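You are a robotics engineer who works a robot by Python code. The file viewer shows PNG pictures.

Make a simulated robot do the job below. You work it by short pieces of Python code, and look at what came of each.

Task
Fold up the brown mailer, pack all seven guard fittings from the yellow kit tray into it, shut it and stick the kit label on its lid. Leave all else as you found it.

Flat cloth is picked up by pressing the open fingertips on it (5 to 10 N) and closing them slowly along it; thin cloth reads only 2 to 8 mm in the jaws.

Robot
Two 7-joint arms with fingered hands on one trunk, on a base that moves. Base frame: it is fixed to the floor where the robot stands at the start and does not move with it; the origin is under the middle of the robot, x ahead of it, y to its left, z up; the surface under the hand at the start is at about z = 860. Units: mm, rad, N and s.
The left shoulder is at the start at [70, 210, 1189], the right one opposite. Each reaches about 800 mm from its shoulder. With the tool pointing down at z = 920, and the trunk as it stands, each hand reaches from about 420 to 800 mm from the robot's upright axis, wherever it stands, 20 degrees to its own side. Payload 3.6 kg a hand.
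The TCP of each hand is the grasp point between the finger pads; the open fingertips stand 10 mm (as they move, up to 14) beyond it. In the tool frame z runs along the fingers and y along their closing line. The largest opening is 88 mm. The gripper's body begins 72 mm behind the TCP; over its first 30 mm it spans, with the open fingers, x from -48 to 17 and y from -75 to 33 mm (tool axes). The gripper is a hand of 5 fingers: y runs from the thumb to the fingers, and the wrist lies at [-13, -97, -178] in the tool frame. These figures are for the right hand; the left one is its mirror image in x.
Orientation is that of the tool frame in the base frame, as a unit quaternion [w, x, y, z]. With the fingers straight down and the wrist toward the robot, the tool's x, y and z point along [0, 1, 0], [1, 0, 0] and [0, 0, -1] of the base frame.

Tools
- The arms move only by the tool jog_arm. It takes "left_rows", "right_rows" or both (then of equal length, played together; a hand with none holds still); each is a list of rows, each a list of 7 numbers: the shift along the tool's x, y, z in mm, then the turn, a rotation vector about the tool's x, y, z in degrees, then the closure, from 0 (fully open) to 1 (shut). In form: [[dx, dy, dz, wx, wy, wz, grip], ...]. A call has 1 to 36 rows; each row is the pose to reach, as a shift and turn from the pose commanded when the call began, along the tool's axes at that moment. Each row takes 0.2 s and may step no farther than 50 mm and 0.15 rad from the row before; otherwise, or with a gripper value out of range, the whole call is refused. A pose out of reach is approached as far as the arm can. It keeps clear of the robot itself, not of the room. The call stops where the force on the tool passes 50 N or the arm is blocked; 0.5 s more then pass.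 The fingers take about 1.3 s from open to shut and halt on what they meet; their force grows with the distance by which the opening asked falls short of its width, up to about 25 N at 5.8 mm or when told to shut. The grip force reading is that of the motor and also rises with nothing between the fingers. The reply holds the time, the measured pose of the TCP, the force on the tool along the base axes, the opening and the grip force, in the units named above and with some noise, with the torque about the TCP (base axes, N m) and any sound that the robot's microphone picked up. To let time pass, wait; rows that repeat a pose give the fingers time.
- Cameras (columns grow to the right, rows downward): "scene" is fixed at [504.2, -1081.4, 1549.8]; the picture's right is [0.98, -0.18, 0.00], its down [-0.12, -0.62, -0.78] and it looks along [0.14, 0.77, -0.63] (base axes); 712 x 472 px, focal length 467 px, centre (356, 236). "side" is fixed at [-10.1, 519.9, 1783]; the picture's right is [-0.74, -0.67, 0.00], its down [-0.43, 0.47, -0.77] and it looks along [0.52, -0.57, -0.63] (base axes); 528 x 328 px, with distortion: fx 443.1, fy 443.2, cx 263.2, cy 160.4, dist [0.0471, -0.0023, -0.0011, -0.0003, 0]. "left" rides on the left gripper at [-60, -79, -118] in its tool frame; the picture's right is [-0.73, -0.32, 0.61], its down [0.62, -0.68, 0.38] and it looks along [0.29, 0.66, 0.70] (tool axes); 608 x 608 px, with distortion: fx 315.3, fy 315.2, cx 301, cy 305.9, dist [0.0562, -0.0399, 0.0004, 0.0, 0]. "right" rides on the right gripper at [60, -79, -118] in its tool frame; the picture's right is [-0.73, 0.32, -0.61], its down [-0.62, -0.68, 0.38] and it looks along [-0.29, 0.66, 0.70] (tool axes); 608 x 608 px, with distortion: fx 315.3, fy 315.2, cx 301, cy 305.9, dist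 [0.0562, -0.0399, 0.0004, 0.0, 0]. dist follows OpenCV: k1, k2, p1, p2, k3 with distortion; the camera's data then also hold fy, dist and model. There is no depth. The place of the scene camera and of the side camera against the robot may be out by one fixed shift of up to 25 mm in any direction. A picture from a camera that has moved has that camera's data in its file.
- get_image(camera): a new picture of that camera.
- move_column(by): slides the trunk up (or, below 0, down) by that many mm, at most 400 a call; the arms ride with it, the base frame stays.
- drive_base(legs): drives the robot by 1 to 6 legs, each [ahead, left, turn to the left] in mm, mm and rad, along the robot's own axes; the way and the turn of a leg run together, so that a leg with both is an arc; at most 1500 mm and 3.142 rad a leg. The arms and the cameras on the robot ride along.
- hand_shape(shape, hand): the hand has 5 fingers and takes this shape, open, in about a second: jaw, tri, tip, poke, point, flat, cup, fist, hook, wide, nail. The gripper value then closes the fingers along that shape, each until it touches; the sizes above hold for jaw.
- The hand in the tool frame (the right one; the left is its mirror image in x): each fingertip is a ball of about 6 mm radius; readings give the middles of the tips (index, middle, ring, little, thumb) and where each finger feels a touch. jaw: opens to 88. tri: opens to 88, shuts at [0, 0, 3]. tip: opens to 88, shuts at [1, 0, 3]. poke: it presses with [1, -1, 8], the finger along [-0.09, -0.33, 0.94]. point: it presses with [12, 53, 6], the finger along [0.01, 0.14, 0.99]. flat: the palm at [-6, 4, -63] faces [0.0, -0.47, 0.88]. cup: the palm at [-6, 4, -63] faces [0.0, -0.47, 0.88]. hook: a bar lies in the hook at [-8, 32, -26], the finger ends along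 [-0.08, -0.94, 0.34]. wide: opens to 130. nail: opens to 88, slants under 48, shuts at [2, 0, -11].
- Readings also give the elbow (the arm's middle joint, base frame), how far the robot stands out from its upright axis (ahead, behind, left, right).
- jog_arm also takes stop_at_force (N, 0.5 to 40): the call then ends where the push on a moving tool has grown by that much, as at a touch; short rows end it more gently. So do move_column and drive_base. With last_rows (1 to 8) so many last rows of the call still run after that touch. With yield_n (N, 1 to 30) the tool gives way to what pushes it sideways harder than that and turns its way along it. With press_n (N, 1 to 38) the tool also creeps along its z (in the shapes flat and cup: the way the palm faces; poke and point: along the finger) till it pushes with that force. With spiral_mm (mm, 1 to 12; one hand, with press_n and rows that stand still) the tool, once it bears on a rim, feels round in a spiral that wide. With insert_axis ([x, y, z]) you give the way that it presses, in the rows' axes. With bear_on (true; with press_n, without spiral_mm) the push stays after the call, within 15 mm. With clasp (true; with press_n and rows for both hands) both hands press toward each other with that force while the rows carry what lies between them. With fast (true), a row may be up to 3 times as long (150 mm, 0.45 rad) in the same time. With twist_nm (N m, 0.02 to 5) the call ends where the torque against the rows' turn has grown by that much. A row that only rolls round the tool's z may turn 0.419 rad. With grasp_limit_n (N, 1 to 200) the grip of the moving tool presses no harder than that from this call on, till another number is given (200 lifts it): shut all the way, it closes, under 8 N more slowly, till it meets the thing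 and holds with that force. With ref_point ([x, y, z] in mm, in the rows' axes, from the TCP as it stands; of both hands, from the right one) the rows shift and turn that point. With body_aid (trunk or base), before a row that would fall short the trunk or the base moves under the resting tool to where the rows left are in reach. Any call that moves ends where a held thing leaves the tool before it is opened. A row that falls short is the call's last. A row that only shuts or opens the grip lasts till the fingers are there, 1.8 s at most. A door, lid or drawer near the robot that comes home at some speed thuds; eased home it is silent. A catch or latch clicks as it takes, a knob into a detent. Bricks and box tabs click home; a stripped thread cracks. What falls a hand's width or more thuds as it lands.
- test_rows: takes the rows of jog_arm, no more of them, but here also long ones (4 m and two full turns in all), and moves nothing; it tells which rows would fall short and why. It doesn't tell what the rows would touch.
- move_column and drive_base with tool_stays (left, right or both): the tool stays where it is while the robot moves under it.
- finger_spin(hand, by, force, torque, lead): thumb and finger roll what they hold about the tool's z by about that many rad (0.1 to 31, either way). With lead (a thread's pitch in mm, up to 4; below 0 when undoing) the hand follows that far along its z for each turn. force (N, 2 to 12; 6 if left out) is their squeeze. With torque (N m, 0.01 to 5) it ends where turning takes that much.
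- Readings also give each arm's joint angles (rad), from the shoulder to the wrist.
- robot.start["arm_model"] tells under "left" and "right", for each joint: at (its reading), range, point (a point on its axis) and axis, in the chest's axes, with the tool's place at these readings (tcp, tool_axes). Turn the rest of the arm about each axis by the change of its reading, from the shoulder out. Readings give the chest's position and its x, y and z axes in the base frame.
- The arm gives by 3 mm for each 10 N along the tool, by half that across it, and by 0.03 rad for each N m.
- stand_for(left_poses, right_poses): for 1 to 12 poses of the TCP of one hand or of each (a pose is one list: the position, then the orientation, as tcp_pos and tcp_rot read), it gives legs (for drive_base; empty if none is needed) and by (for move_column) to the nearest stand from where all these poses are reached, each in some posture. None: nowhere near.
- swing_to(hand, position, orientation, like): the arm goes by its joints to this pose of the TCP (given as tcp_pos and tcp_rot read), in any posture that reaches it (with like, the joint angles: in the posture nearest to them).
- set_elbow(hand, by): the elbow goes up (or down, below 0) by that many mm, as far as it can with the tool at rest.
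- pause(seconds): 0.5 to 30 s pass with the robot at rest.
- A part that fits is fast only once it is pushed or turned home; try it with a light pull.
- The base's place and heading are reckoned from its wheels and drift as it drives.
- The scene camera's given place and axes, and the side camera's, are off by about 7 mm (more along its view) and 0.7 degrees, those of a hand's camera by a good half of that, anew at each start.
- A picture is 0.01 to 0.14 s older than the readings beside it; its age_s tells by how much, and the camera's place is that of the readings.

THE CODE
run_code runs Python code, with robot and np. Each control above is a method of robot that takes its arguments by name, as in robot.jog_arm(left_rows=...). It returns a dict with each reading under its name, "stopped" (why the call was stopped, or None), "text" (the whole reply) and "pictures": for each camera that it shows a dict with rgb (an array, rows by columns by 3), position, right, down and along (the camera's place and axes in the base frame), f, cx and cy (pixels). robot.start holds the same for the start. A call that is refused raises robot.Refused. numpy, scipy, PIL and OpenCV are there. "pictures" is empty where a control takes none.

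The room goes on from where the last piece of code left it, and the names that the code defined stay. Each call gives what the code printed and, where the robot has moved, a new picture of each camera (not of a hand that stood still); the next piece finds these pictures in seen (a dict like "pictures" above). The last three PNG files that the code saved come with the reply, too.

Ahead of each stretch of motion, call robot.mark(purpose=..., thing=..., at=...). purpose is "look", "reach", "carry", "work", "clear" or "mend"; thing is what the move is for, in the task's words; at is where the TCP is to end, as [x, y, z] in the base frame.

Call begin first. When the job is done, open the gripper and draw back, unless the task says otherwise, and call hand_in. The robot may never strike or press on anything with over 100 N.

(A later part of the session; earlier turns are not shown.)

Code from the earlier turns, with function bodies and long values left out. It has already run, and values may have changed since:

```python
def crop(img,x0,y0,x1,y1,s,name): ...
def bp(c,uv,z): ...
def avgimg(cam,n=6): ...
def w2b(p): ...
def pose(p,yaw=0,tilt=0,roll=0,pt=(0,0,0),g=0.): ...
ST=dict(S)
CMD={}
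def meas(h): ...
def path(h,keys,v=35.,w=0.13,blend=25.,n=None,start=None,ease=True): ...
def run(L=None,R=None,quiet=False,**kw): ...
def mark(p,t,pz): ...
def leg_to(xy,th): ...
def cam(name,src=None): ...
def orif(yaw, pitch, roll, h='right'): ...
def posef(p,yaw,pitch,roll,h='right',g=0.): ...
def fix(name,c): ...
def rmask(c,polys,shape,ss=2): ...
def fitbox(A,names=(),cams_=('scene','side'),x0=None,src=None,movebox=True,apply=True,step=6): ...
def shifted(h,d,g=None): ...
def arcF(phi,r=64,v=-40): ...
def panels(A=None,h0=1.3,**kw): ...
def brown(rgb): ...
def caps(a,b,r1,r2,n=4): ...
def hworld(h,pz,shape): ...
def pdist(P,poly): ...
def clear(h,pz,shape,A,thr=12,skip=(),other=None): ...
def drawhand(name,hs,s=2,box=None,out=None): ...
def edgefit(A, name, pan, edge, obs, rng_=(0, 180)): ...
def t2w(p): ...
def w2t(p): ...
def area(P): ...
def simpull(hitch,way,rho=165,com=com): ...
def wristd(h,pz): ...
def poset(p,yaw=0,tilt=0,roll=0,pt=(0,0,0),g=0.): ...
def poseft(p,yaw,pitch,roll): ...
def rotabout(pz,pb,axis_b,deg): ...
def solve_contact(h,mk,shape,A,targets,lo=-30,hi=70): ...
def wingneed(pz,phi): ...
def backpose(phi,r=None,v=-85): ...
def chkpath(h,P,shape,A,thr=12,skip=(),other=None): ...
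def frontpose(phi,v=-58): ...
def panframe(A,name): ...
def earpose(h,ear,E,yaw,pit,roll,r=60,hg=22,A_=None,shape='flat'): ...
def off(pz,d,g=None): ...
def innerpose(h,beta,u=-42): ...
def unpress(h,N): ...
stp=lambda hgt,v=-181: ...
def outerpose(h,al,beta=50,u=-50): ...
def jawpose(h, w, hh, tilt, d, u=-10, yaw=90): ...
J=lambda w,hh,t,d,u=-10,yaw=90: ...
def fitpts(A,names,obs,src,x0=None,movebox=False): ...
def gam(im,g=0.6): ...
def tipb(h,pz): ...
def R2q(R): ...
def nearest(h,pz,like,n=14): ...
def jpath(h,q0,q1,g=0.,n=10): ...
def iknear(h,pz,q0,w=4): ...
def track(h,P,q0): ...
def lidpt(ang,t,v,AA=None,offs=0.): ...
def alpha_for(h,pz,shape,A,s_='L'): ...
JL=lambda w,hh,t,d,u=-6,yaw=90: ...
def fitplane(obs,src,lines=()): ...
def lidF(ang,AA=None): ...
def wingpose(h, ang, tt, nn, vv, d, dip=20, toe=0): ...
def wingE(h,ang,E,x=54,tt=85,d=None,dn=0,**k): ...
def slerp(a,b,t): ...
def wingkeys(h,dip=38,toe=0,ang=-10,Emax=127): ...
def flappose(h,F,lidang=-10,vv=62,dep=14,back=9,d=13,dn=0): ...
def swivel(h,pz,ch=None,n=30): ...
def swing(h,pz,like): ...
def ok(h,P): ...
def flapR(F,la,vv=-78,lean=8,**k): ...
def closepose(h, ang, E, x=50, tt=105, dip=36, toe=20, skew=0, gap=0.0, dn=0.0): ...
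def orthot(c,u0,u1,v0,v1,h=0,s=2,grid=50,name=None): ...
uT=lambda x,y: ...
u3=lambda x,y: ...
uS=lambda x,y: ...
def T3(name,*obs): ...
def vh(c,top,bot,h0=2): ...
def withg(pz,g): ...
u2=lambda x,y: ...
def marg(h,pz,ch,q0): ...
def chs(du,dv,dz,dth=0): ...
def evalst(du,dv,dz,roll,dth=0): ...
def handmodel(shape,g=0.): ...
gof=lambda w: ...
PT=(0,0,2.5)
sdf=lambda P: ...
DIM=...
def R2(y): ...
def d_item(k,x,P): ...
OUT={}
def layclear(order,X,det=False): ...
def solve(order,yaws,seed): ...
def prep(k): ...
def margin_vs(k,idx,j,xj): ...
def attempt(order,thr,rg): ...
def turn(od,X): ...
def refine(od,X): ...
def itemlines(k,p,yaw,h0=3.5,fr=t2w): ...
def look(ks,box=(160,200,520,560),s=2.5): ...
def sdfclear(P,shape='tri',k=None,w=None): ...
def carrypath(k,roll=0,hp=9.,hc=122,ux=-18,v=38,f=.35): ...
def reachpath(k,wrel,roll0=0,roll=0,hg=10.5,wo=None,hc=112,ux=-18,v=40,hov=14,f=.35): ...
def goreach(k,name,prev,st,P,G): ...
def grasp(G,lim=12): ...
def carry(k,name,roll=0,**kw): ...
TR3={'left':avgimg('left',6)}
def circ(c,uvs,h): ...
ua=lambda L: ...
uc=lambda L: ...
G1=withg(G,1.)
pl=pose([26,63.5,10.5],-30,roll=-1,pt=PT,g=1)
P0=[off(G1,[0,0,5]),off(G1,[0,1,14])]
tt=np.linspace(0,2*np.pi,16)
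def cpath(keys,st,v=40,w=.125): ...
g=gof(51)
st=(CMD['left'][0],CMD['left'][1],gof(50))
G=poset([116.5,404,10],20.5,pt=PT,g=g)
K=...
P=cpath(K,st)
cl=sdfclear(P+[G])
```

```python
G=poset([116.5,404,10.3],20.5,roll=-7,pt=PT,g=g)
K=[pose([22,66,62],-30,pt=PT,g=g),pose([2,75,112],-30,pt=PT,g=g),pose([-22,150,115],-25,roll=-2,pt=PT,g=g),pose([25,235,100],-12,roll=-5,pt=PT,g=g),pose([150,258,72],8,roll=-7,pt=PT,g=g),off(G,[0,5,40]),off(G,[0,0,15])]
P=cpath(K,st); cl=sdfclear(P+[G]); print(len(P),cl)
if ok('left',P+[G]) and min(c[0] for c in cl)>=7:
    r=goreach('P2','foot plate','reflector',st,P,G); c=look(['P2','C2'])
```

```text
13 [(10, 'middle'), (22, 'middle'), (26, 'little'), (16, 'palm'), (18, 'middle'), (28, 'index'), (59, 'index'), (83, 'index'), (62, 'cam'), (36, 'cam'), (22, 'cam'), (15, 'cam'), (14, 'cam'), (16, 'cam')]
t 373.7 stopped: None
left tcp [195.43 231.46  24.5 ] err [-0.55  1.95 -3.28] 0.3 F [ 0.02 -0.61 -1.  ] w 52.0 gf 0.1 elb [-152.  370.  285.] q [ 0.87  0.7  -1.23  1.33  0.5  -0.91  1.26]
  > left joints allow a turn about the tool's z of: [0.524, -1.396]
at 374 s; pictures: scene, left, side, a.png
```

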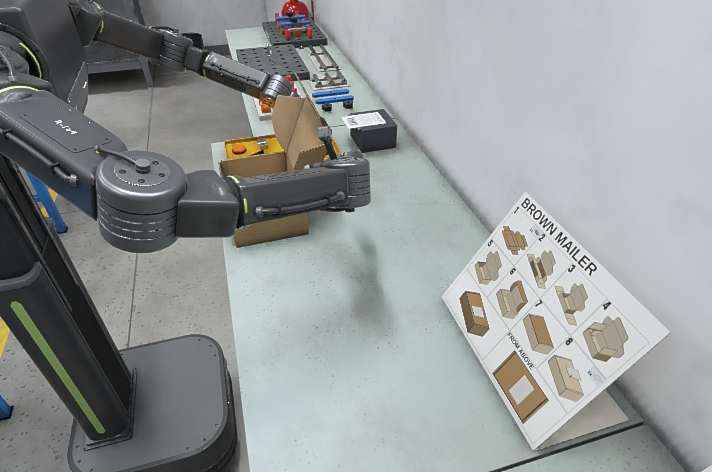

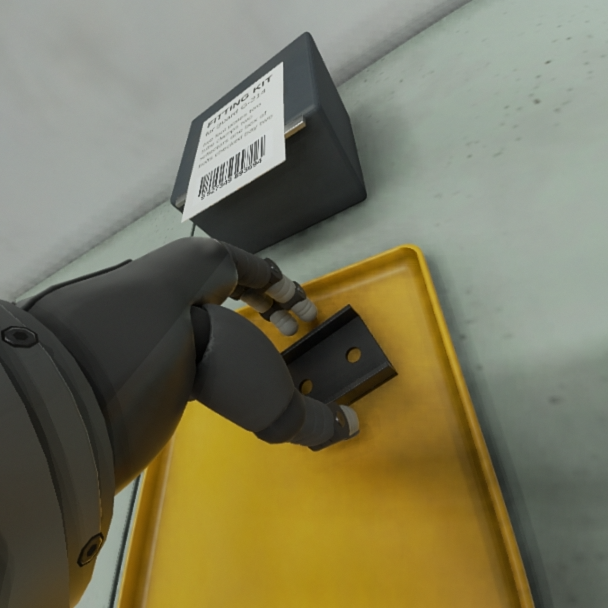

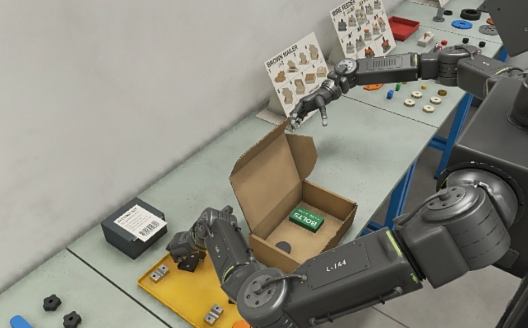

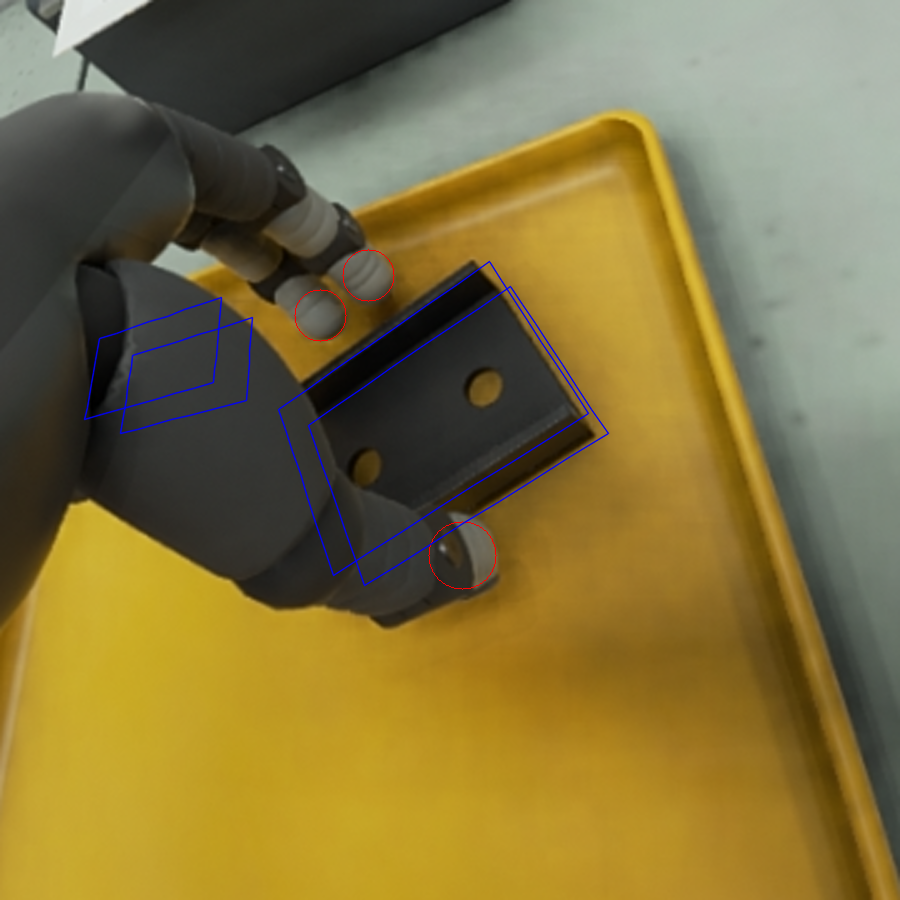

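```python
LAB5={'left':avgimg('left',8)}
G=poset([118,405,10.5],20.5,roll=-7,pt=PT,g=g); print(grasp(G,lim=12))
G1=withg(G,1.); hp=w2b(meas('left')[0]+meas('left')[1]@PT)[2]
pl=pose([22,4,hp-.5],0,roll=-7,pt=PT,g=1)
K=[off(G1,[0,3,30]),pose([150,258,72],8,roll=-7,pt=PT,g=1),pose([20,235,105],-8,roll=-7,pt=PT,g=1),pose([-20,150,122],-12,roll=-7,pt=PT,g=1),pose([0,30,120],-4,roll=-7,pt=PT,g=1),off(pl,[0,0,65]),off(pl,[0,0,10])]
P=cpath(K,None,v=34); cl=sdfclear(P+[pl],w=40); print(len(P),cl,ok('left',P+[pl]))
print(np.array(track('left',P+[pl],np.array(ST['left_joint angles']))).round(2)[::3])
```

```text
t 375.4 stopped: stopped in row 3 (left hand): the force on the tool changed by as much as was asked; the commanded pose now lies on the row's line, as far along as the tool got
left tcp [198.18 230.9   15.8 ] err [0. 0. 0.] 0.0 F [ 0.65 -1.19  2.9 ] w 50.8 gf 0.0 elb [-151.  363.  287.] q [ 0.88  0.69 -1.26  1.29  0.5  -0.87  1.28]
  > left_touch: [-, [11.5, 30.3, 9.6], -, -, -]
  > left joints allow a turn about the tool's z of: [0.524, -1.396]
  > stopped in row 3 (left hand): the force on the tool changed by as much as was asked; the commanded pose now lies on the row's line, as far along as the tool got
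t 376.2 stopped: None
left tcp [198.01 231.12  16.4 ] err [-0.17  0.22 -0.2 ] 0.6 F [ 0.05 -0.41 -0.2 ] w 37.2 gf 9.0 elb [-152.  369.  289.] q [ 0.88  0.69 -1.26  1.29  0.52 -0.88  1.27]
  > left_touch: [[-8.2, 18.6, 4.2], [7.8, 18.1, 4.3], -, -, [0.0, -23.3, 3.6]]
  > left joints allow a turn about the tool's z of: [0.524, -1.396]
[[143.3 406.5  13.5]
 [138.2 420.4  11.9]
 [ 93.1 395.3  13.6]]
True
17 [(17, 'cam'), (21, 'cam'), (28, 'cam'), (44, 'cam'), (68, 'cam'), (85, 'index'), (69, 'index'), (44, 'index'), (25, 'index'), (19, 'middle'), (27, 'middle'), (30, 'palm'), (49, 'palm'), (40, 'middle'), (21, 'middle'), (13, 'middle'), (11, 'middle'), (11, 'middle')] True
[[ 0.9   0.72 -1.26  1.35  0.54 -0.91  1.25]
 [ 0.88  1.06 -1.27  1.78  0.68 -0.84  1.08]
 [ 0.82  1.28 -1.3   2.15  0.63 -0.82  1.08]
 [ 0.81  1.12 -1.31  2.34  0.49 -1.09  1.22]
 [ 0.88  0.73 -1.38  2.23  0.38 -1.41  1.42]
 [ 0.88  0.53 -1.55  1.92  0.24 -1.31  1.6 ]]
at 376 s; pictures: scene, left, side
```

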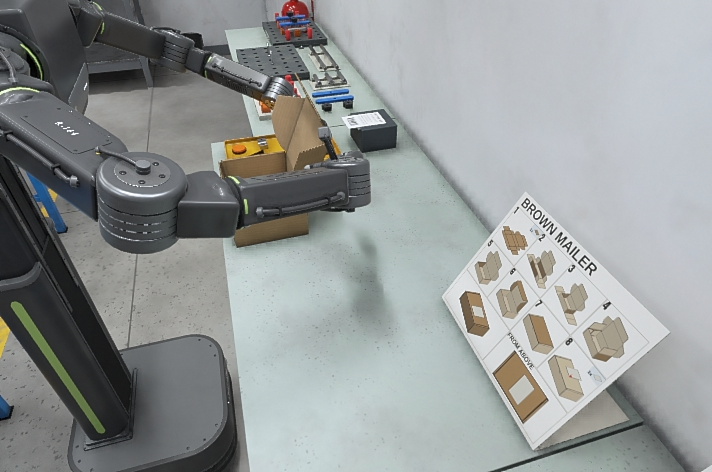

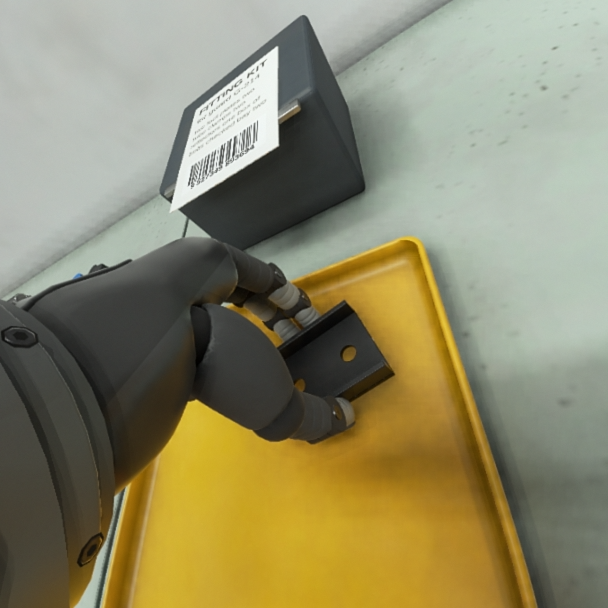

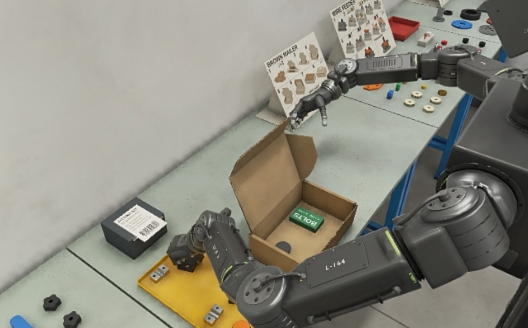

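```python
pl=pose([23.5,4.5,hp-3],0,roll=-7,pt=PT,g=1)
G1=(CMD['left'][0],CMD['left'][1],1.)
K=[off(G1,[0,3,30]),pose([150,258,72],8,roll=-7,pt=PT,g=1),pose([20,235,105],-10,roll=-7,pt=PT,g=1),pose([-18,150,120],-18,roll=-7,pt=PT,g=1),pose([2,55,116],-15,roll=-7,pt=PT,g=1),pose([21,8,70],-3,roll=-7,pt=PT,g=1),off(pl,[0,0,30]),off(pl,[0,0,10])]
P=cpath(K,None,v=34); cl=sdfclear(P+[pl],w=40); print(len(P),cl)
def itemclear(P,k,dy=0):
    lx,ly,top=DIM[k]; o=np.c_[OUT[k][:,1],OUT[k][:,0]+dy]
    return [int(sdf(w2b(p[0]+np.c_[o,np.full(len(o),12.)]@p[1].T)).min()) for p in P]
print(itemclear(P,'P2',-2.4))
def setdown(pl,f=2.5): return run(L=[off(pl,[0,0,5]),off(pl,[0,0,1]),off(pl,[0,0,-1.5]),off(pl,[0,0,-3.5])],stop_at_force=f)
if ok('left',P+[pl]) and min(c[0] for c in cl)>=7 and min(itemclear(P,'P2',-2.4))>8:
    mark('carry','foot plate',pl); r=run(L=P)
    if not r['stopped']: r=setdown(pl)
```

```text
17 [(17, 'cam'), (21, 'cam'), (27, 'cam'), (43, 'cam'), (66, 'cam'), (87, 'index'), (72, 'index'), (47, 'index'), (26, 'index'), (17, 'middle'), (21, 'palm'), (19, 'palm'), (38, 'palm'), (35, 'middle'), (19, 'middle'), (11, 'middle'), (9, 'middle'), (9, 'middle')]
[123, 112, 103, 93, 88, 81, 71, 51, 31, 27, 23, 21, 35, 51, 44, 40, 39]
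t 380.9 stopped: None
left tcp [23.03  2.58 27.5 ] err [-0.47 -2.22  4.1 ] 0.5 F [ 0.75  0.31 -1.  ] w 35.9 gf 11.9 elb [-164.  316.  231.] q [ 0.71  0.51 -1.39  1.89  0.17 -1.3   1.47]
  > left_touch: [[-8.0, 20.2, 3.4], [7.2, 20.8, 3.1], -, -, [-0.1, -22.3, 1.6]]
  > left joints allow a turn about the tool's z of: [1.222, -0.175]
t 382.6 stopped: stopped in row 4 (left hand): the force on the tool changed by as much as was asked; the commanded pose now lies on the row's line, as far along as the tool got
left tcp [24.79  5.98 14.3 ] err [0. 0. 0.] 0.0 F [ 0.55 -1.18 -1.1 ] w 35.9 gf 12.1 elb [-168.  316.  227.] q [ 0.69  0.51 -1.4   1.85  0.14 -1.27  1.48]
  > left_touch: [[-8.0, 19.9, 2.3], [7.2, 20.2, 2.7], -, -, [-0.7, -21.7, 1.9]]
  > left joints allow a turn about the tool's z of: [1.396, -0.175]
  > stopped in row 4 (left hand): the force on the tool changed by as much as was asked; the commanded pose now lies on the row's line, as far along as the tool got
at 383 s; pictures: scene, left, side
```

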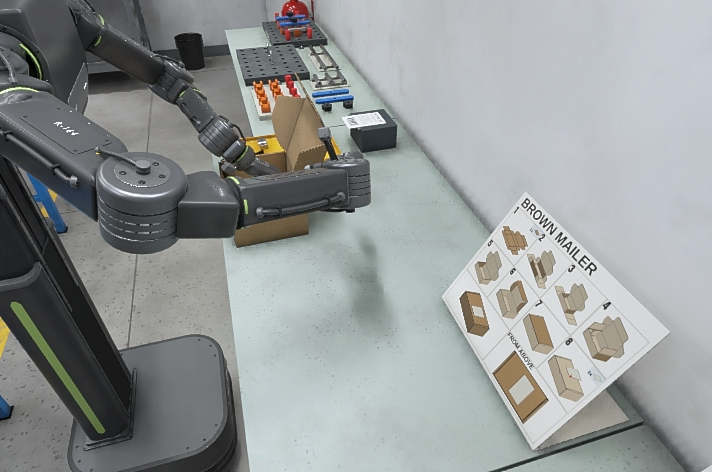

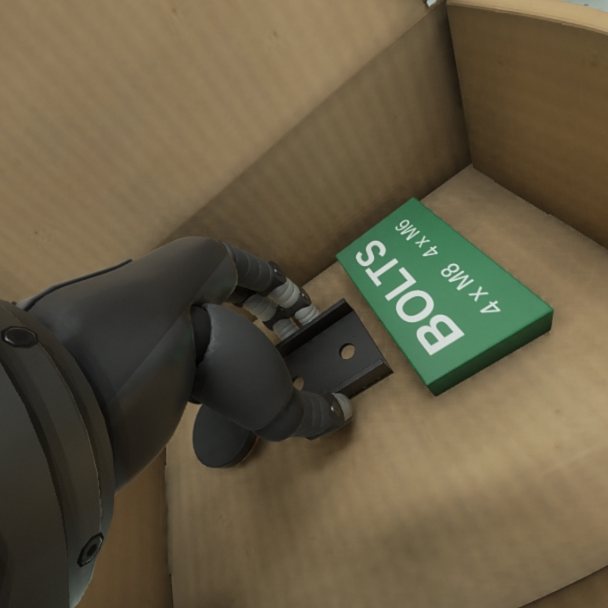

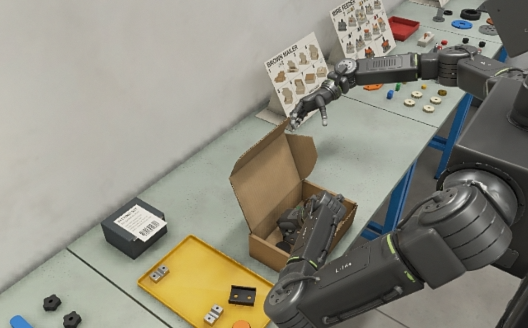

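```python
g=gof(51); st=(CMD['left'][0],CMD['left'][1],gof(48))
G=poset([-53.5,407.5,11.7],-61.2,pt=PT,g=g)
K=[pose([19,8,60],-4,roll=-6,pt=PT,g=gof(48)),pose([5,45,112],-18,roll=-4,pt=PT,g=g),pose([-12,140,115],-42,pt=PT,g=g),off(G,[-10,-18,88]),off(G,[0,0,42]),off(G,[0,0,15])]
P=cpath(K,st); cl=sdfclear(P+[G]); print(len(P),cl)
if ok('left',P+[G]) and min(c[0] for c in cl)>=7:
    r=goreach('P1','foot plate','foot plate',st,P,G); c=look(['P1','C1'])
```

```text
12 [(11, 'middle'), (22, 'middle'), (37, 'middle'), (41, 'palm'), (24, 'palm'), (12, 'palm'), (11, 'palm'), (14, 'middle'), (21, 'middle'), (45, 'middle'), (57, 'index'), (58, 'index'), (58, 'index')]
t 387.9 stopped: None
left tcp [ 25.9  234.68  27.7 ] err [-0.27 -0.97 -1.5 ] 0.2 F [ 1.09 -0.14  0.9 ] w 50.5 gf 0.0 elb [-223.  460.  350.] q [ 0.94  1.15 -1.53  1.71  1.71 -0.54 -0.78]
  > left joints allow a turn about the tool's z of: [2.618, -0.175]
at 388 s; pictures: scene, left, side, a.png
```

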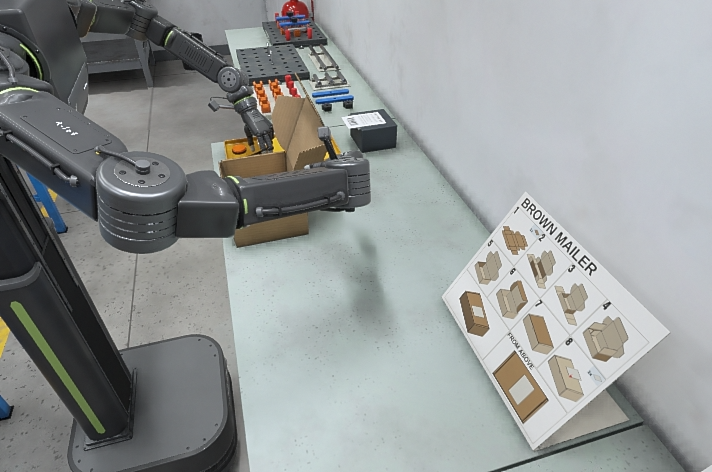

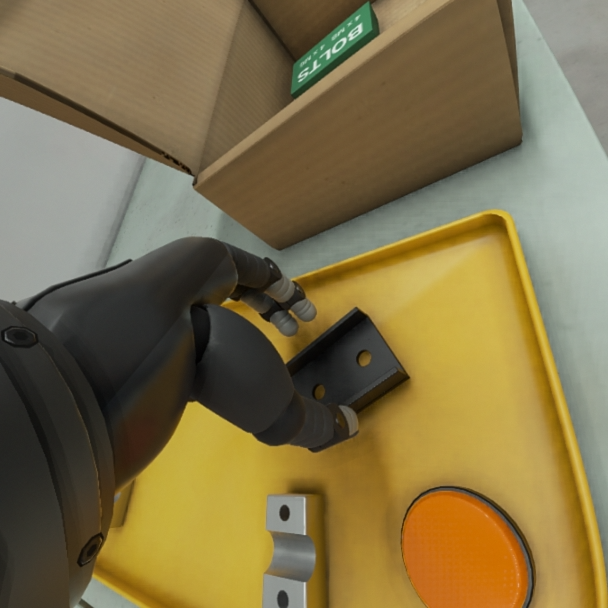

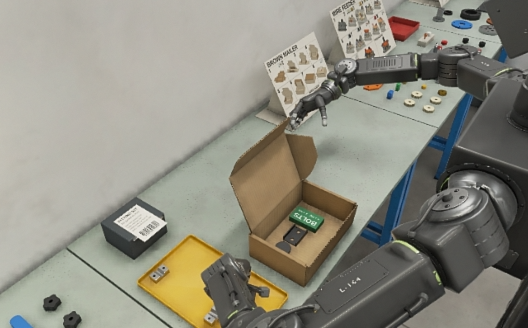

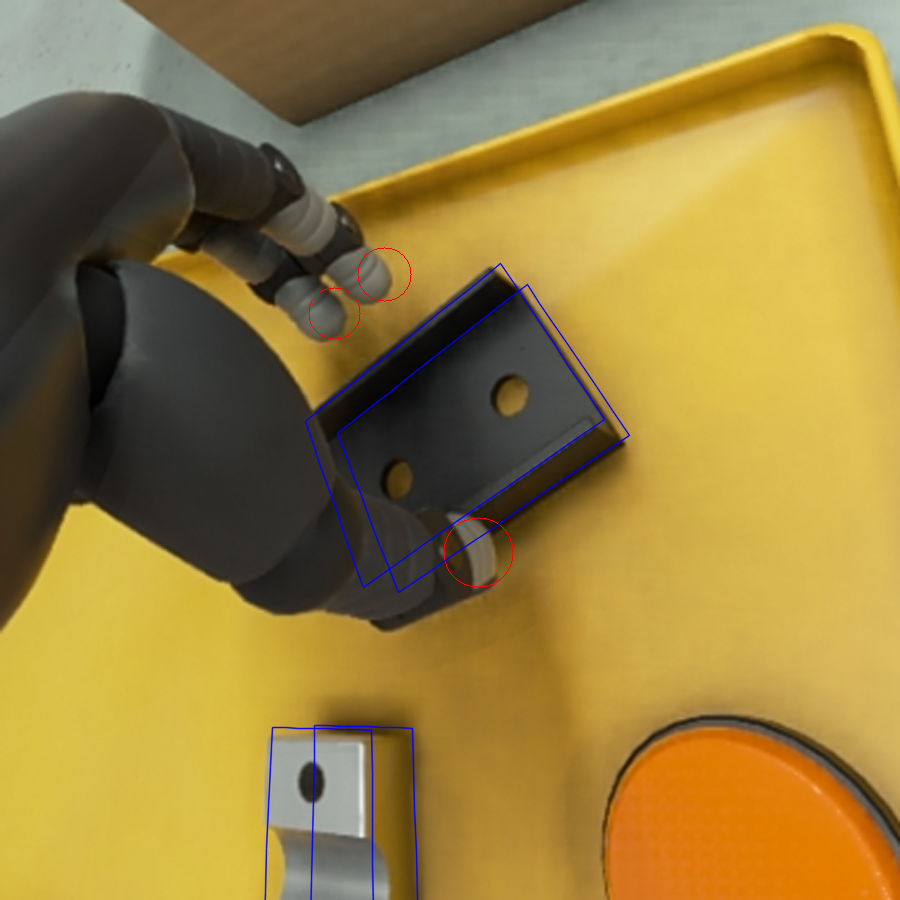

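```python
TR4={'left':avgimg('left',6)}
print(grasp(G,lim=12))
hp=w2b(meas('left')[0]+meas('left')[1]@PT)[2]; G1=(CMD['left'][0],CMD['left'][1],1.)
pl=pose([-35,-7,hp-2.5],-90,pt=PT,g=1)
K=[off(G1,[0,0,35]),off(G1,[-12,-18,100]),pose([-15,140,122],-74,pt=PT,g=1),pose([-32,10,116],-88,pt=PT,g=1),off(pl,[0,0,60]),off(pl,[0,0,11])]
P=cpath(K,None,v=34); cl=sdfclear(P+[pl],w=40); print(len(P),cl,itemclear(P,'P1'))
if 30<ST['left_width']<42 and ok('left',P+[pl]) and min(c[0] for c in cl)>=7 and min(itemclear(P,'P1'))>8:
    mark('carry','foot plate',pl); r=run(L=P)
    if not r['stopped']: r=setdown(pl)
```

```text
t 390.3 stopped: None
left tcp [ 25.83 236.41  15.  ] err [-0.34  0.76  0.8 ] 0.3 F [0.03 0.2  0.4 ] w 36.7 gf 12.0 elb [-226.  455.  347.] q [ 0.91  1.12 -1.52  1.67  1.72 -0.52 -0.82]
  > left_mean force: [0.17, -0.13, 0.38]
  > left_touch: [[-6.9, 18.2, 2.9], [6.7, 17.8, 3.8], -, -, [-0.1, -23.4, 3.1]]
  > right_mean force: [0.1, -0.07, 0.13]
  > left joints allow a turn about the tool's z of: [2.618, 0.0]
[[-49.3 386.7  11.9]
 [-37.5 392.1  12. ]
 [-66.9 432.   12.1]]
True
13 [(60, 'index'), (56, 'index'), (43, 'middle'), (24, 'middle'), (12, 'palm'), (20, 'little'), (32, 'thumb'), (41, 'thumb'), (56, 'index'), (44, 'index'), (36, 'index'), (32, 'index'), (30, 'index'), (29, 'index')] [75, 70, 60, 42, 27, 28, 27, 39, 37, 25, 19, 18, 16]
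t 394.2 stopped: None
left tcp [-35.65  -7.96  22.7 ] err [-0.65 -0.96 -0.8 ] 0.3 F [ 0.47  0.54 -1.1 ] w 35.5 gf 11.7 elb [-130.  345.  297.] q [ 0.99  0.62 -1.64  1.79  1.27 -0.69 -0.44]
  > left_touch: [[-6.9, 18.5, 2.6], [8.1, 16.7, 2.3], -, -, [1.1, -24.0, 1.7]]
  > left joints allow a turn about the tool's z of: [2.967, -1.222]
t 395.5 stopped: stopped in row 4 (left hand): the force on the tool changed by as much as was asked; the commanded pose now lies on the row's line, as far along as the tool got
left tcp [-36.14  -6.38  12.4 ] err [0. 0. 0.] 0.0 F [ 0.16 -0.32  1.  ] w 35.5 gf 12.0 elb [-133.  345.  292.] q [ 0.98  0.62 -1.64  1.77  1.27 -0.68 -0.46]
  > left_touch: [[-7.2, 18.3, 2.6], [8.5, 18.6, 2.6], -, -, [1.3, -24.2, 2.2]]
  > left joints allow a turn about the tool's z of: [2.793, -1.396]
  > stopped in row 4 (left hand): the force on the tool changed by as much as was asked; the commanded pose now lies on the row's line, as far along as the tool got
at 396 s; pictures: scene, left, side
```

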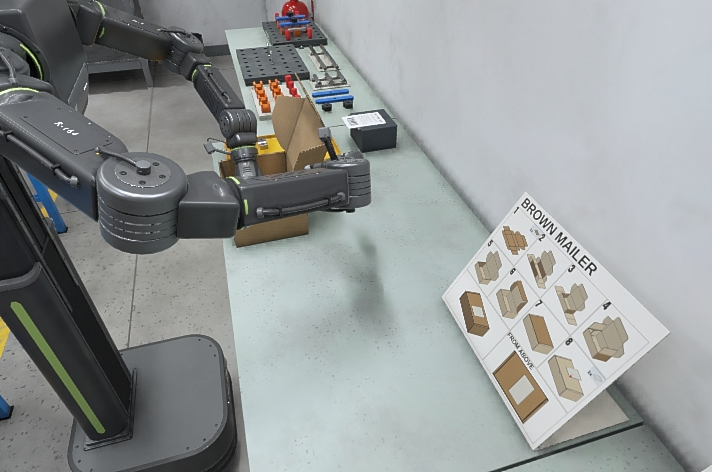

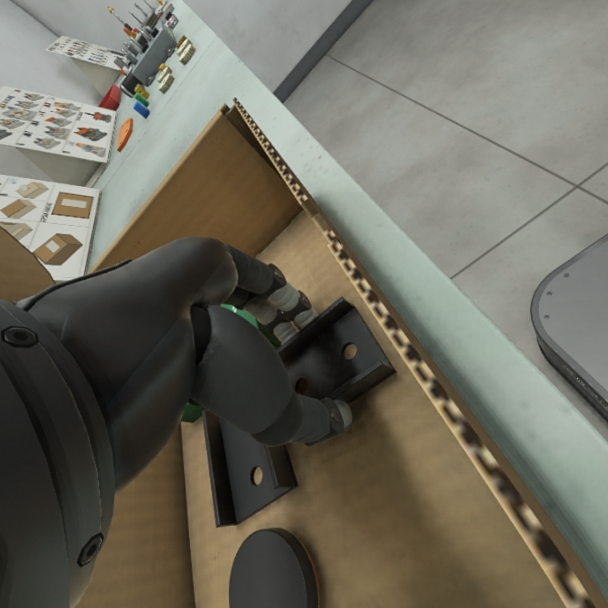

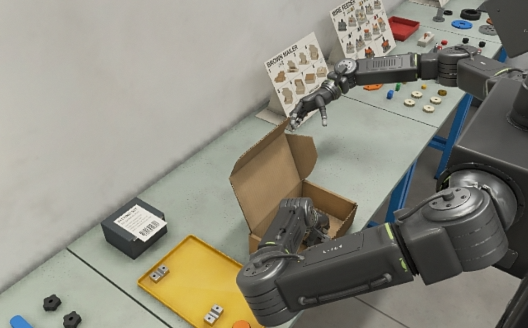

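```python
TR5={'left':avgimg('left',10)}
im=TR5['left']['rgb'].astype(float); crop((255*(im/255)**.55).astype(np.uint8),210,510,340,608,9,'a.png')
im=TR4['left']['rgb'].astype(float); crop((255*(im/255)**.7).astype(np.uint8),385,470,550,608,7,'b.png')
print(w2b(cam('left',TR5)['position']),w2t(cam('left',TR4)['position']))
im=TR3['left']['rgb'].astype(float); crop((255*(im/255)**.7).astype(np.uint8),305,550,395,608,12,'c.png')
```

```text
[-90.44  70.58 133.9 ] [-139.16  448.98  149.79]
at 396 s; pictures: a.png, b.png, c.png
```

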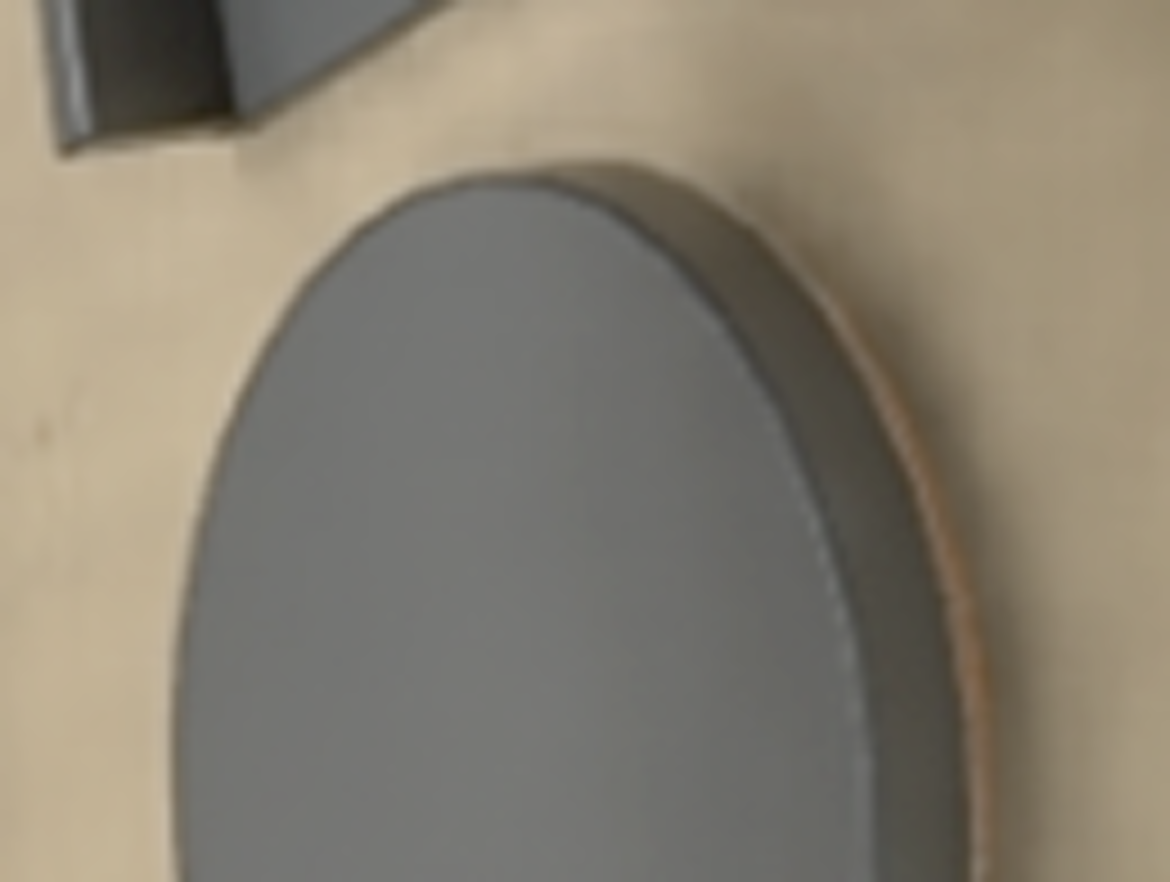

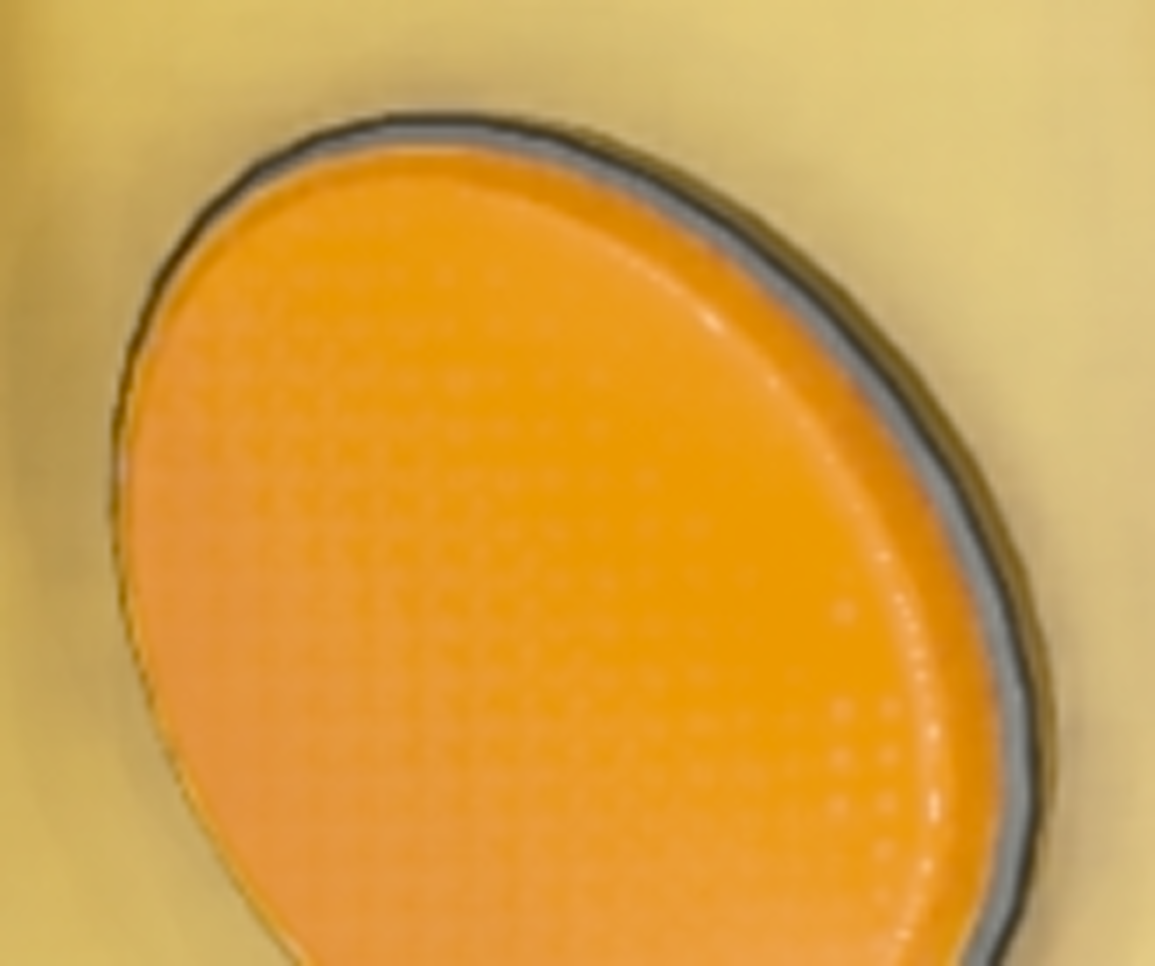

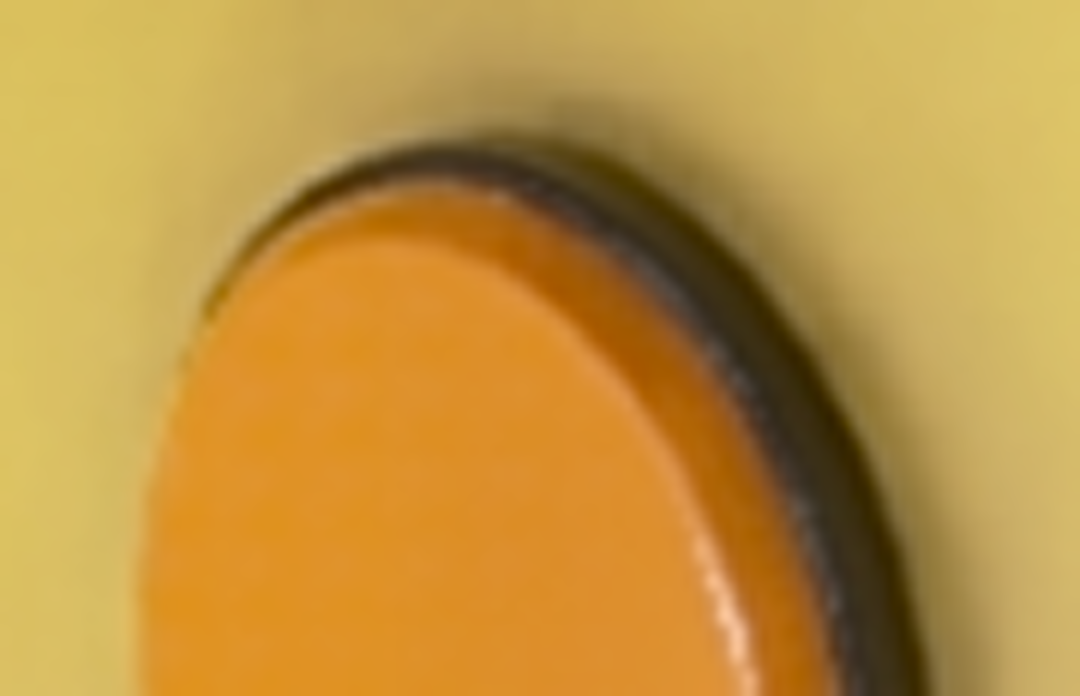

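```python
c5=cam('left',TR5); c6=cam('left',TR4)
f5=lambda L:np.array([((x+.5)/9-.5+210,(y+.5)/9-.5+510) for x,y in L]); f6=lambda L:np.array([((x+.5)/7-.5+385,(y+.5)/7-.5+470) for x,y in L])
top=f5([(173,740),(200,500),(290,300),(400,200),(490,174),(600,200),(720,310),(815,500),(868,700),(878,860)]); bot=f5([(600,162),(700,195),(800,280),(890,420),(945,580),(972,800)])
cc,rr,_=circ(c5,top,13.5); print(cc,rr,w2b(t2w([*cc,0])))
for h in np.arange(5,10,.5): print(h,(np.linalg.norm(w2t(bp(c5,bot,860+h))[:,:2]-cc,axis=1)-rr).round(1))
t6=f6([(112,470),(150,275),(260,160),(430,113),(590,145),(760,245),(900,395),(1000,590),(1036,770),(1010,930),(160,740)]); l6=f6([(122,470),(200,240),(420,147),(600,180),(750,275),(870,405),(965,580),(1000,760),(975,915)]); lt=f6([(420,178),(600,235),(712,320),(830,460),(900,600),(934,790),(905,940),(135,500),(200,270)])
for h in (10,11,12): print('base top',h,circ(c6,t6,h)[:2],'lens bottom',circ(c6,l6,h)[:2])
for h in (15,16,17): print('lens top',h,circ(c6,lt,h)[:2])
```

```text
[-50.4 233.2] 20.55 [26.26 61.33  0.  ]
5.0 [-0.4 -1.  -1.3 -1.4 -1.4 -1.4]
5.5 [-0.4 -0.8 -1.1 -1.  -1.1 -1.1]
6.0 [-0.3 -0.7 -0.8 -0.7 -0.7 -0.7]
6.5 [-0.3 -0.5 -0.5 -0.3 -0.3 -0.4]
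7.0 [-0.2 -0.3 -0.2  0.   0.1 -0. ]
7.5 [-0.2 -0.1  0.1  0.4  0.5  0.3]
8.0 [-0.1  0.1  0.4  0.8  0.8  0.7]
8.5 [-0.   0.3  0.7  1.1  1.2  1. ]
9.0 [0.1 0.5 1.  1.5 1.6 1.4]
9.5 [0.2 0.7 1.3 1.9 2.  1.8]
base top 10 (array([-101.6,  474.9]), np.float64(20.65)) lens bottom (array([-101.3,  475.2]), np.float64(19.62))
base top 11 (array([-101.8,  474.7]), np.float64(20.51)) lens bottom (array([-101.5,  475. ]), np.float64(19.48))
base top 12 (array([-102.1,  474.5]), np.float64(20.36)) lens bottom (array([-101.8,  474.8]), np.float64(19.34))
lens top 15 (array([-101.5,  474.7]), np.float64(17.49))
lens top 16 (array([-101.8,  474.5]), np.float64(17.36))
lens top 17 (array([-102.1,  474.3]), np.float64(17.23))
at 396 s; pictures: none, as the robot has not moved
```

```python
g=gof(53); st=(CMD['left'][0],CMD['left'][1],gof(50))
G=poset([-32,485,12],-85.5,pt=PT,g=g)
K=[pose([-36,-6,60],-90,pt=PT,g=gof(50)),pose([-30,25,110],-90,pt=PT,g=g),pose([-15,150,115],-88,pt=PT,g=g),off(G,[-12,-35,85]),off(G,[0,0,42]),off(G,[0,0,16])]
P=cpath(K,st); cl=sdfclear(P+[G]); print(len(P),cl)
if ok('left',P+[G]) and min(c[0] for c in cl)>=7:
    r=goreach('C1','tube clamp','foot plate',st,P,G); c=look(['C1','C2'])
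```

```text
13 [(30, 'index'), (35, 'index'), (44, 'index'), (40, 'thumb'), (25, 'thumb'), (29, 'palm'), (13, 'palm'), (23, 'palm'), (47, 'middle'), (75, 'middle'), (92, 'wrist'), (87, 'wrist'), (86, 'wrist'), (85, 'wrist')]
t 401.0 stopped: None
left tcp [ 47.86 311.18  33.2 ] err [-1.14 -1.6   2.7 ] 0.4 F [ 0.83  0.19 -0.4 ] w 51.8 gf 0.0 elb [-209.  445.  342.] q [ 0.92  1.06 -1.38  1.29  2.1  -1.03 -1.62]
  > left joints allow a turn about the tool's z of: [1.571, -0.698]
at 401 s; pictures: scene, left, side, a.png
```

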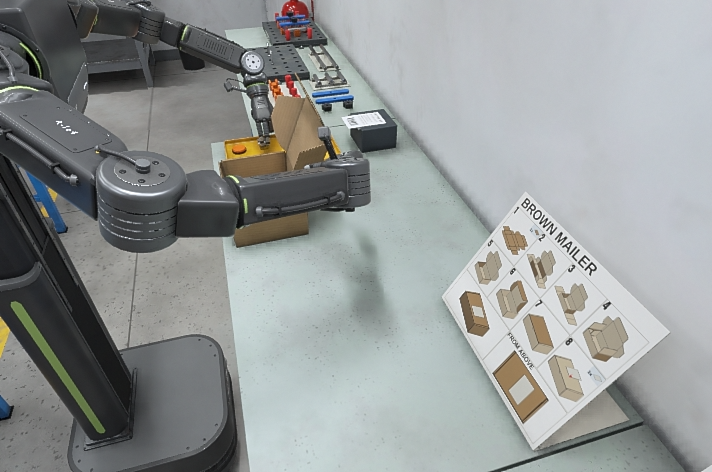

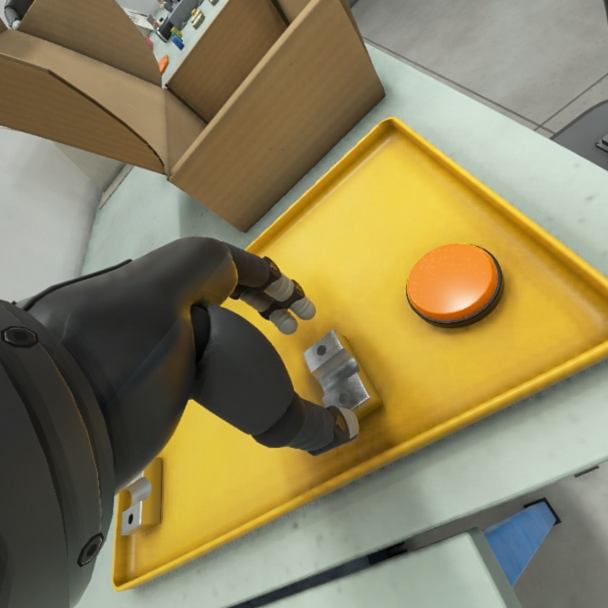

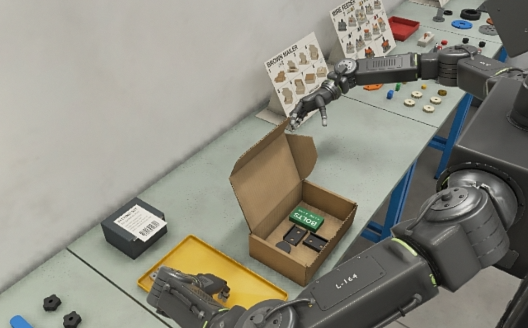

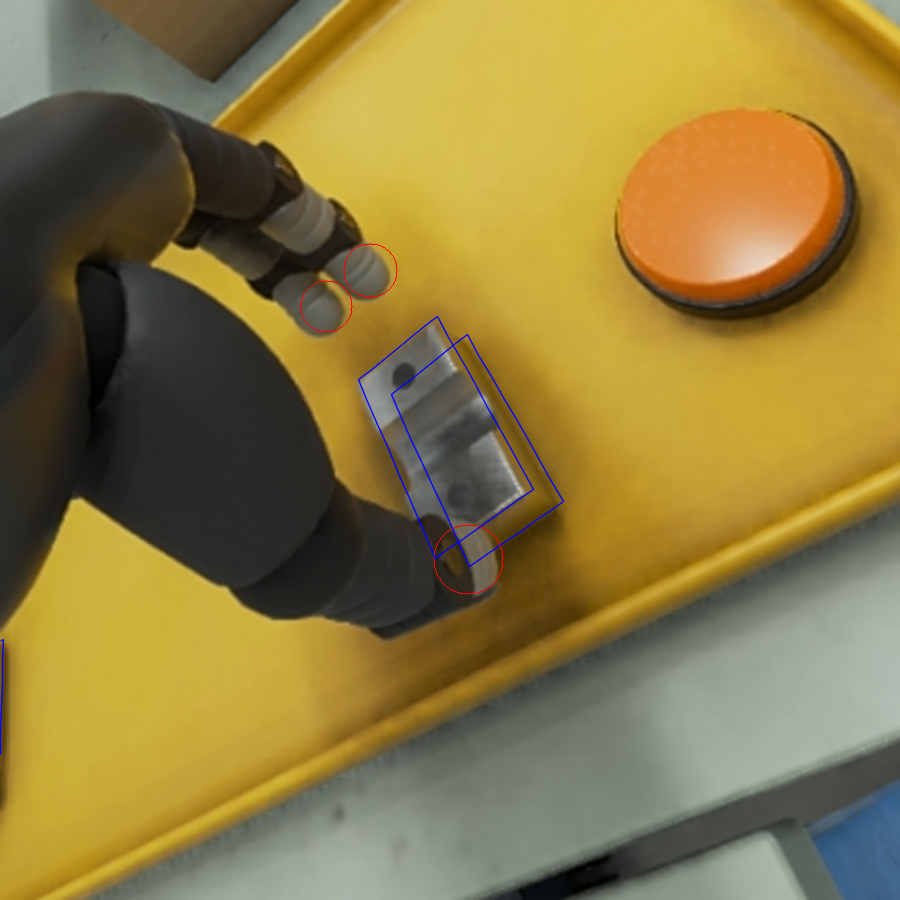

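```python
TR6={'left':avgimg('left',6)}
G=off(G,[0,1,0]); print(grasp(G,lim=12))
hp=w2b(meas('left')[0]+meas('left')[1]@PT)[2]; G1=(CMD['left'][0],CMD['left'][1],1.)
pl=pose([-50,62,hp-2.5],-90,pt=PT,g=1)
K=[off(G1,[0,0,35]),off(G1,[-20,-45,95]),pose([-20,165,120],-88,pt=PT,g=1),pose([-47,70,116],-90,pt=PT,g=1),off(pl,[0,0,60]),off(pl,[0,0,11])]
P=cpath(K,None,v=34); cl=sdfclear(P+[pl],w=44); print(len(P),cl,itemclear(P,'C1'))
if 35<ST['left_width']<46 and ok('left',P+[pl]) and min(c[0] for c in cl)>=7 and min(itemclear(P,'C1'))>8:
    mark('carry','tube clamp',pl); r=run(L=P)
    if not r['stopped']: r=setdown(pl)
```

```text
t 404.0 stopped: None
left tcp [ 48.96 311.84  15.7 ] err [-0.05 -1.93  1.2 ] 0.4 F [ 0.63  0.22 -1.2 ] w 38.7 gf 11.5 elb [-203.  439.  334.] q [ 0.9   1.02 -1.37  1.22  2.1  -1.03 -1.66]
  > left_mean force: [-0.26, 0.27, 0.13]
  > left_touch: [[-6.8, 22.2, 3.0], [8.2, 22.1, 3.3], -, -, [0.2, -21.9, 3.8]]
  > right_mean force: [0.16, 0.02, -0.16]
  > left joints allow a turn about the tool's z of: [1.571, -0.698]
[[-37.6 458.9  13.1]
 [-22.5 460.4  12.4]
 [-34.8 509.4  13.3]]
True
13 [(86, 'wrist'), (89, 'wrist'), (95, 'middle'), (69, 'middle'), (49, 'middle'), (28, 'palm'), (24, 'palm'), (32, 'middle'), (29, 'thumb'), (25, 'thumb'), (21, 'index'), (12, 'thumb'), (11, 'thumb'), (10, 'thumb')] [148, 148, 129, 105, 77, 50, 29, 26, 24, 28, 21, 20, 18]
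t 407.3 stopped: None
left tcp [-49.79  61.67  24.4 ] err [ 0.21 -0.33  0.2 ] 0.3 F [-0.47 -0.54 -0.8 ] w 38.8 gf 11.7 elb [-164.  401.  311.] q [ 0.96  0.84 -1.62  1.9   1.38 -0.68 -0.62]
  > left_touch: [[-7.3, 22.0, 3.1], [8.3, 21.6, 2.1], -, -, [1.5, -22.1, 1.7]]
  > left joints allow a turn about the tool's z of: [3.142, -1.396]
t 408.8 stopped: stopped in row 4 (left hand): the force on the tool changed by as much as was asked; the commanded pose now lies on the row's line, as far along as the tool got
left tcp [-48.08  59.33  13.3 ] err [0. 0. 0.] 0.0 F [0.52 0.13 1.5 ] w 38.8 gf 12.0 elb [-164.  396.  303.] q [ 0.94  0.82 -1.62  1.87  1.38 -0.66 -0.64]
  > left_touch: [[-6.3, 21.1, 3.6], [7.6, 21.4, 2.9], -, -, [0.9, -23.7, 2.4]]
  > left joints allow a turn about the tool's z of: [3.142, -1.396]
  > stopped in row 4 (left hand): the force on the tool changed by as much as was asked; the commanded pose now lies on the row's line, as far along as the tool got
at 409 s; pictures: scene, left, side
```

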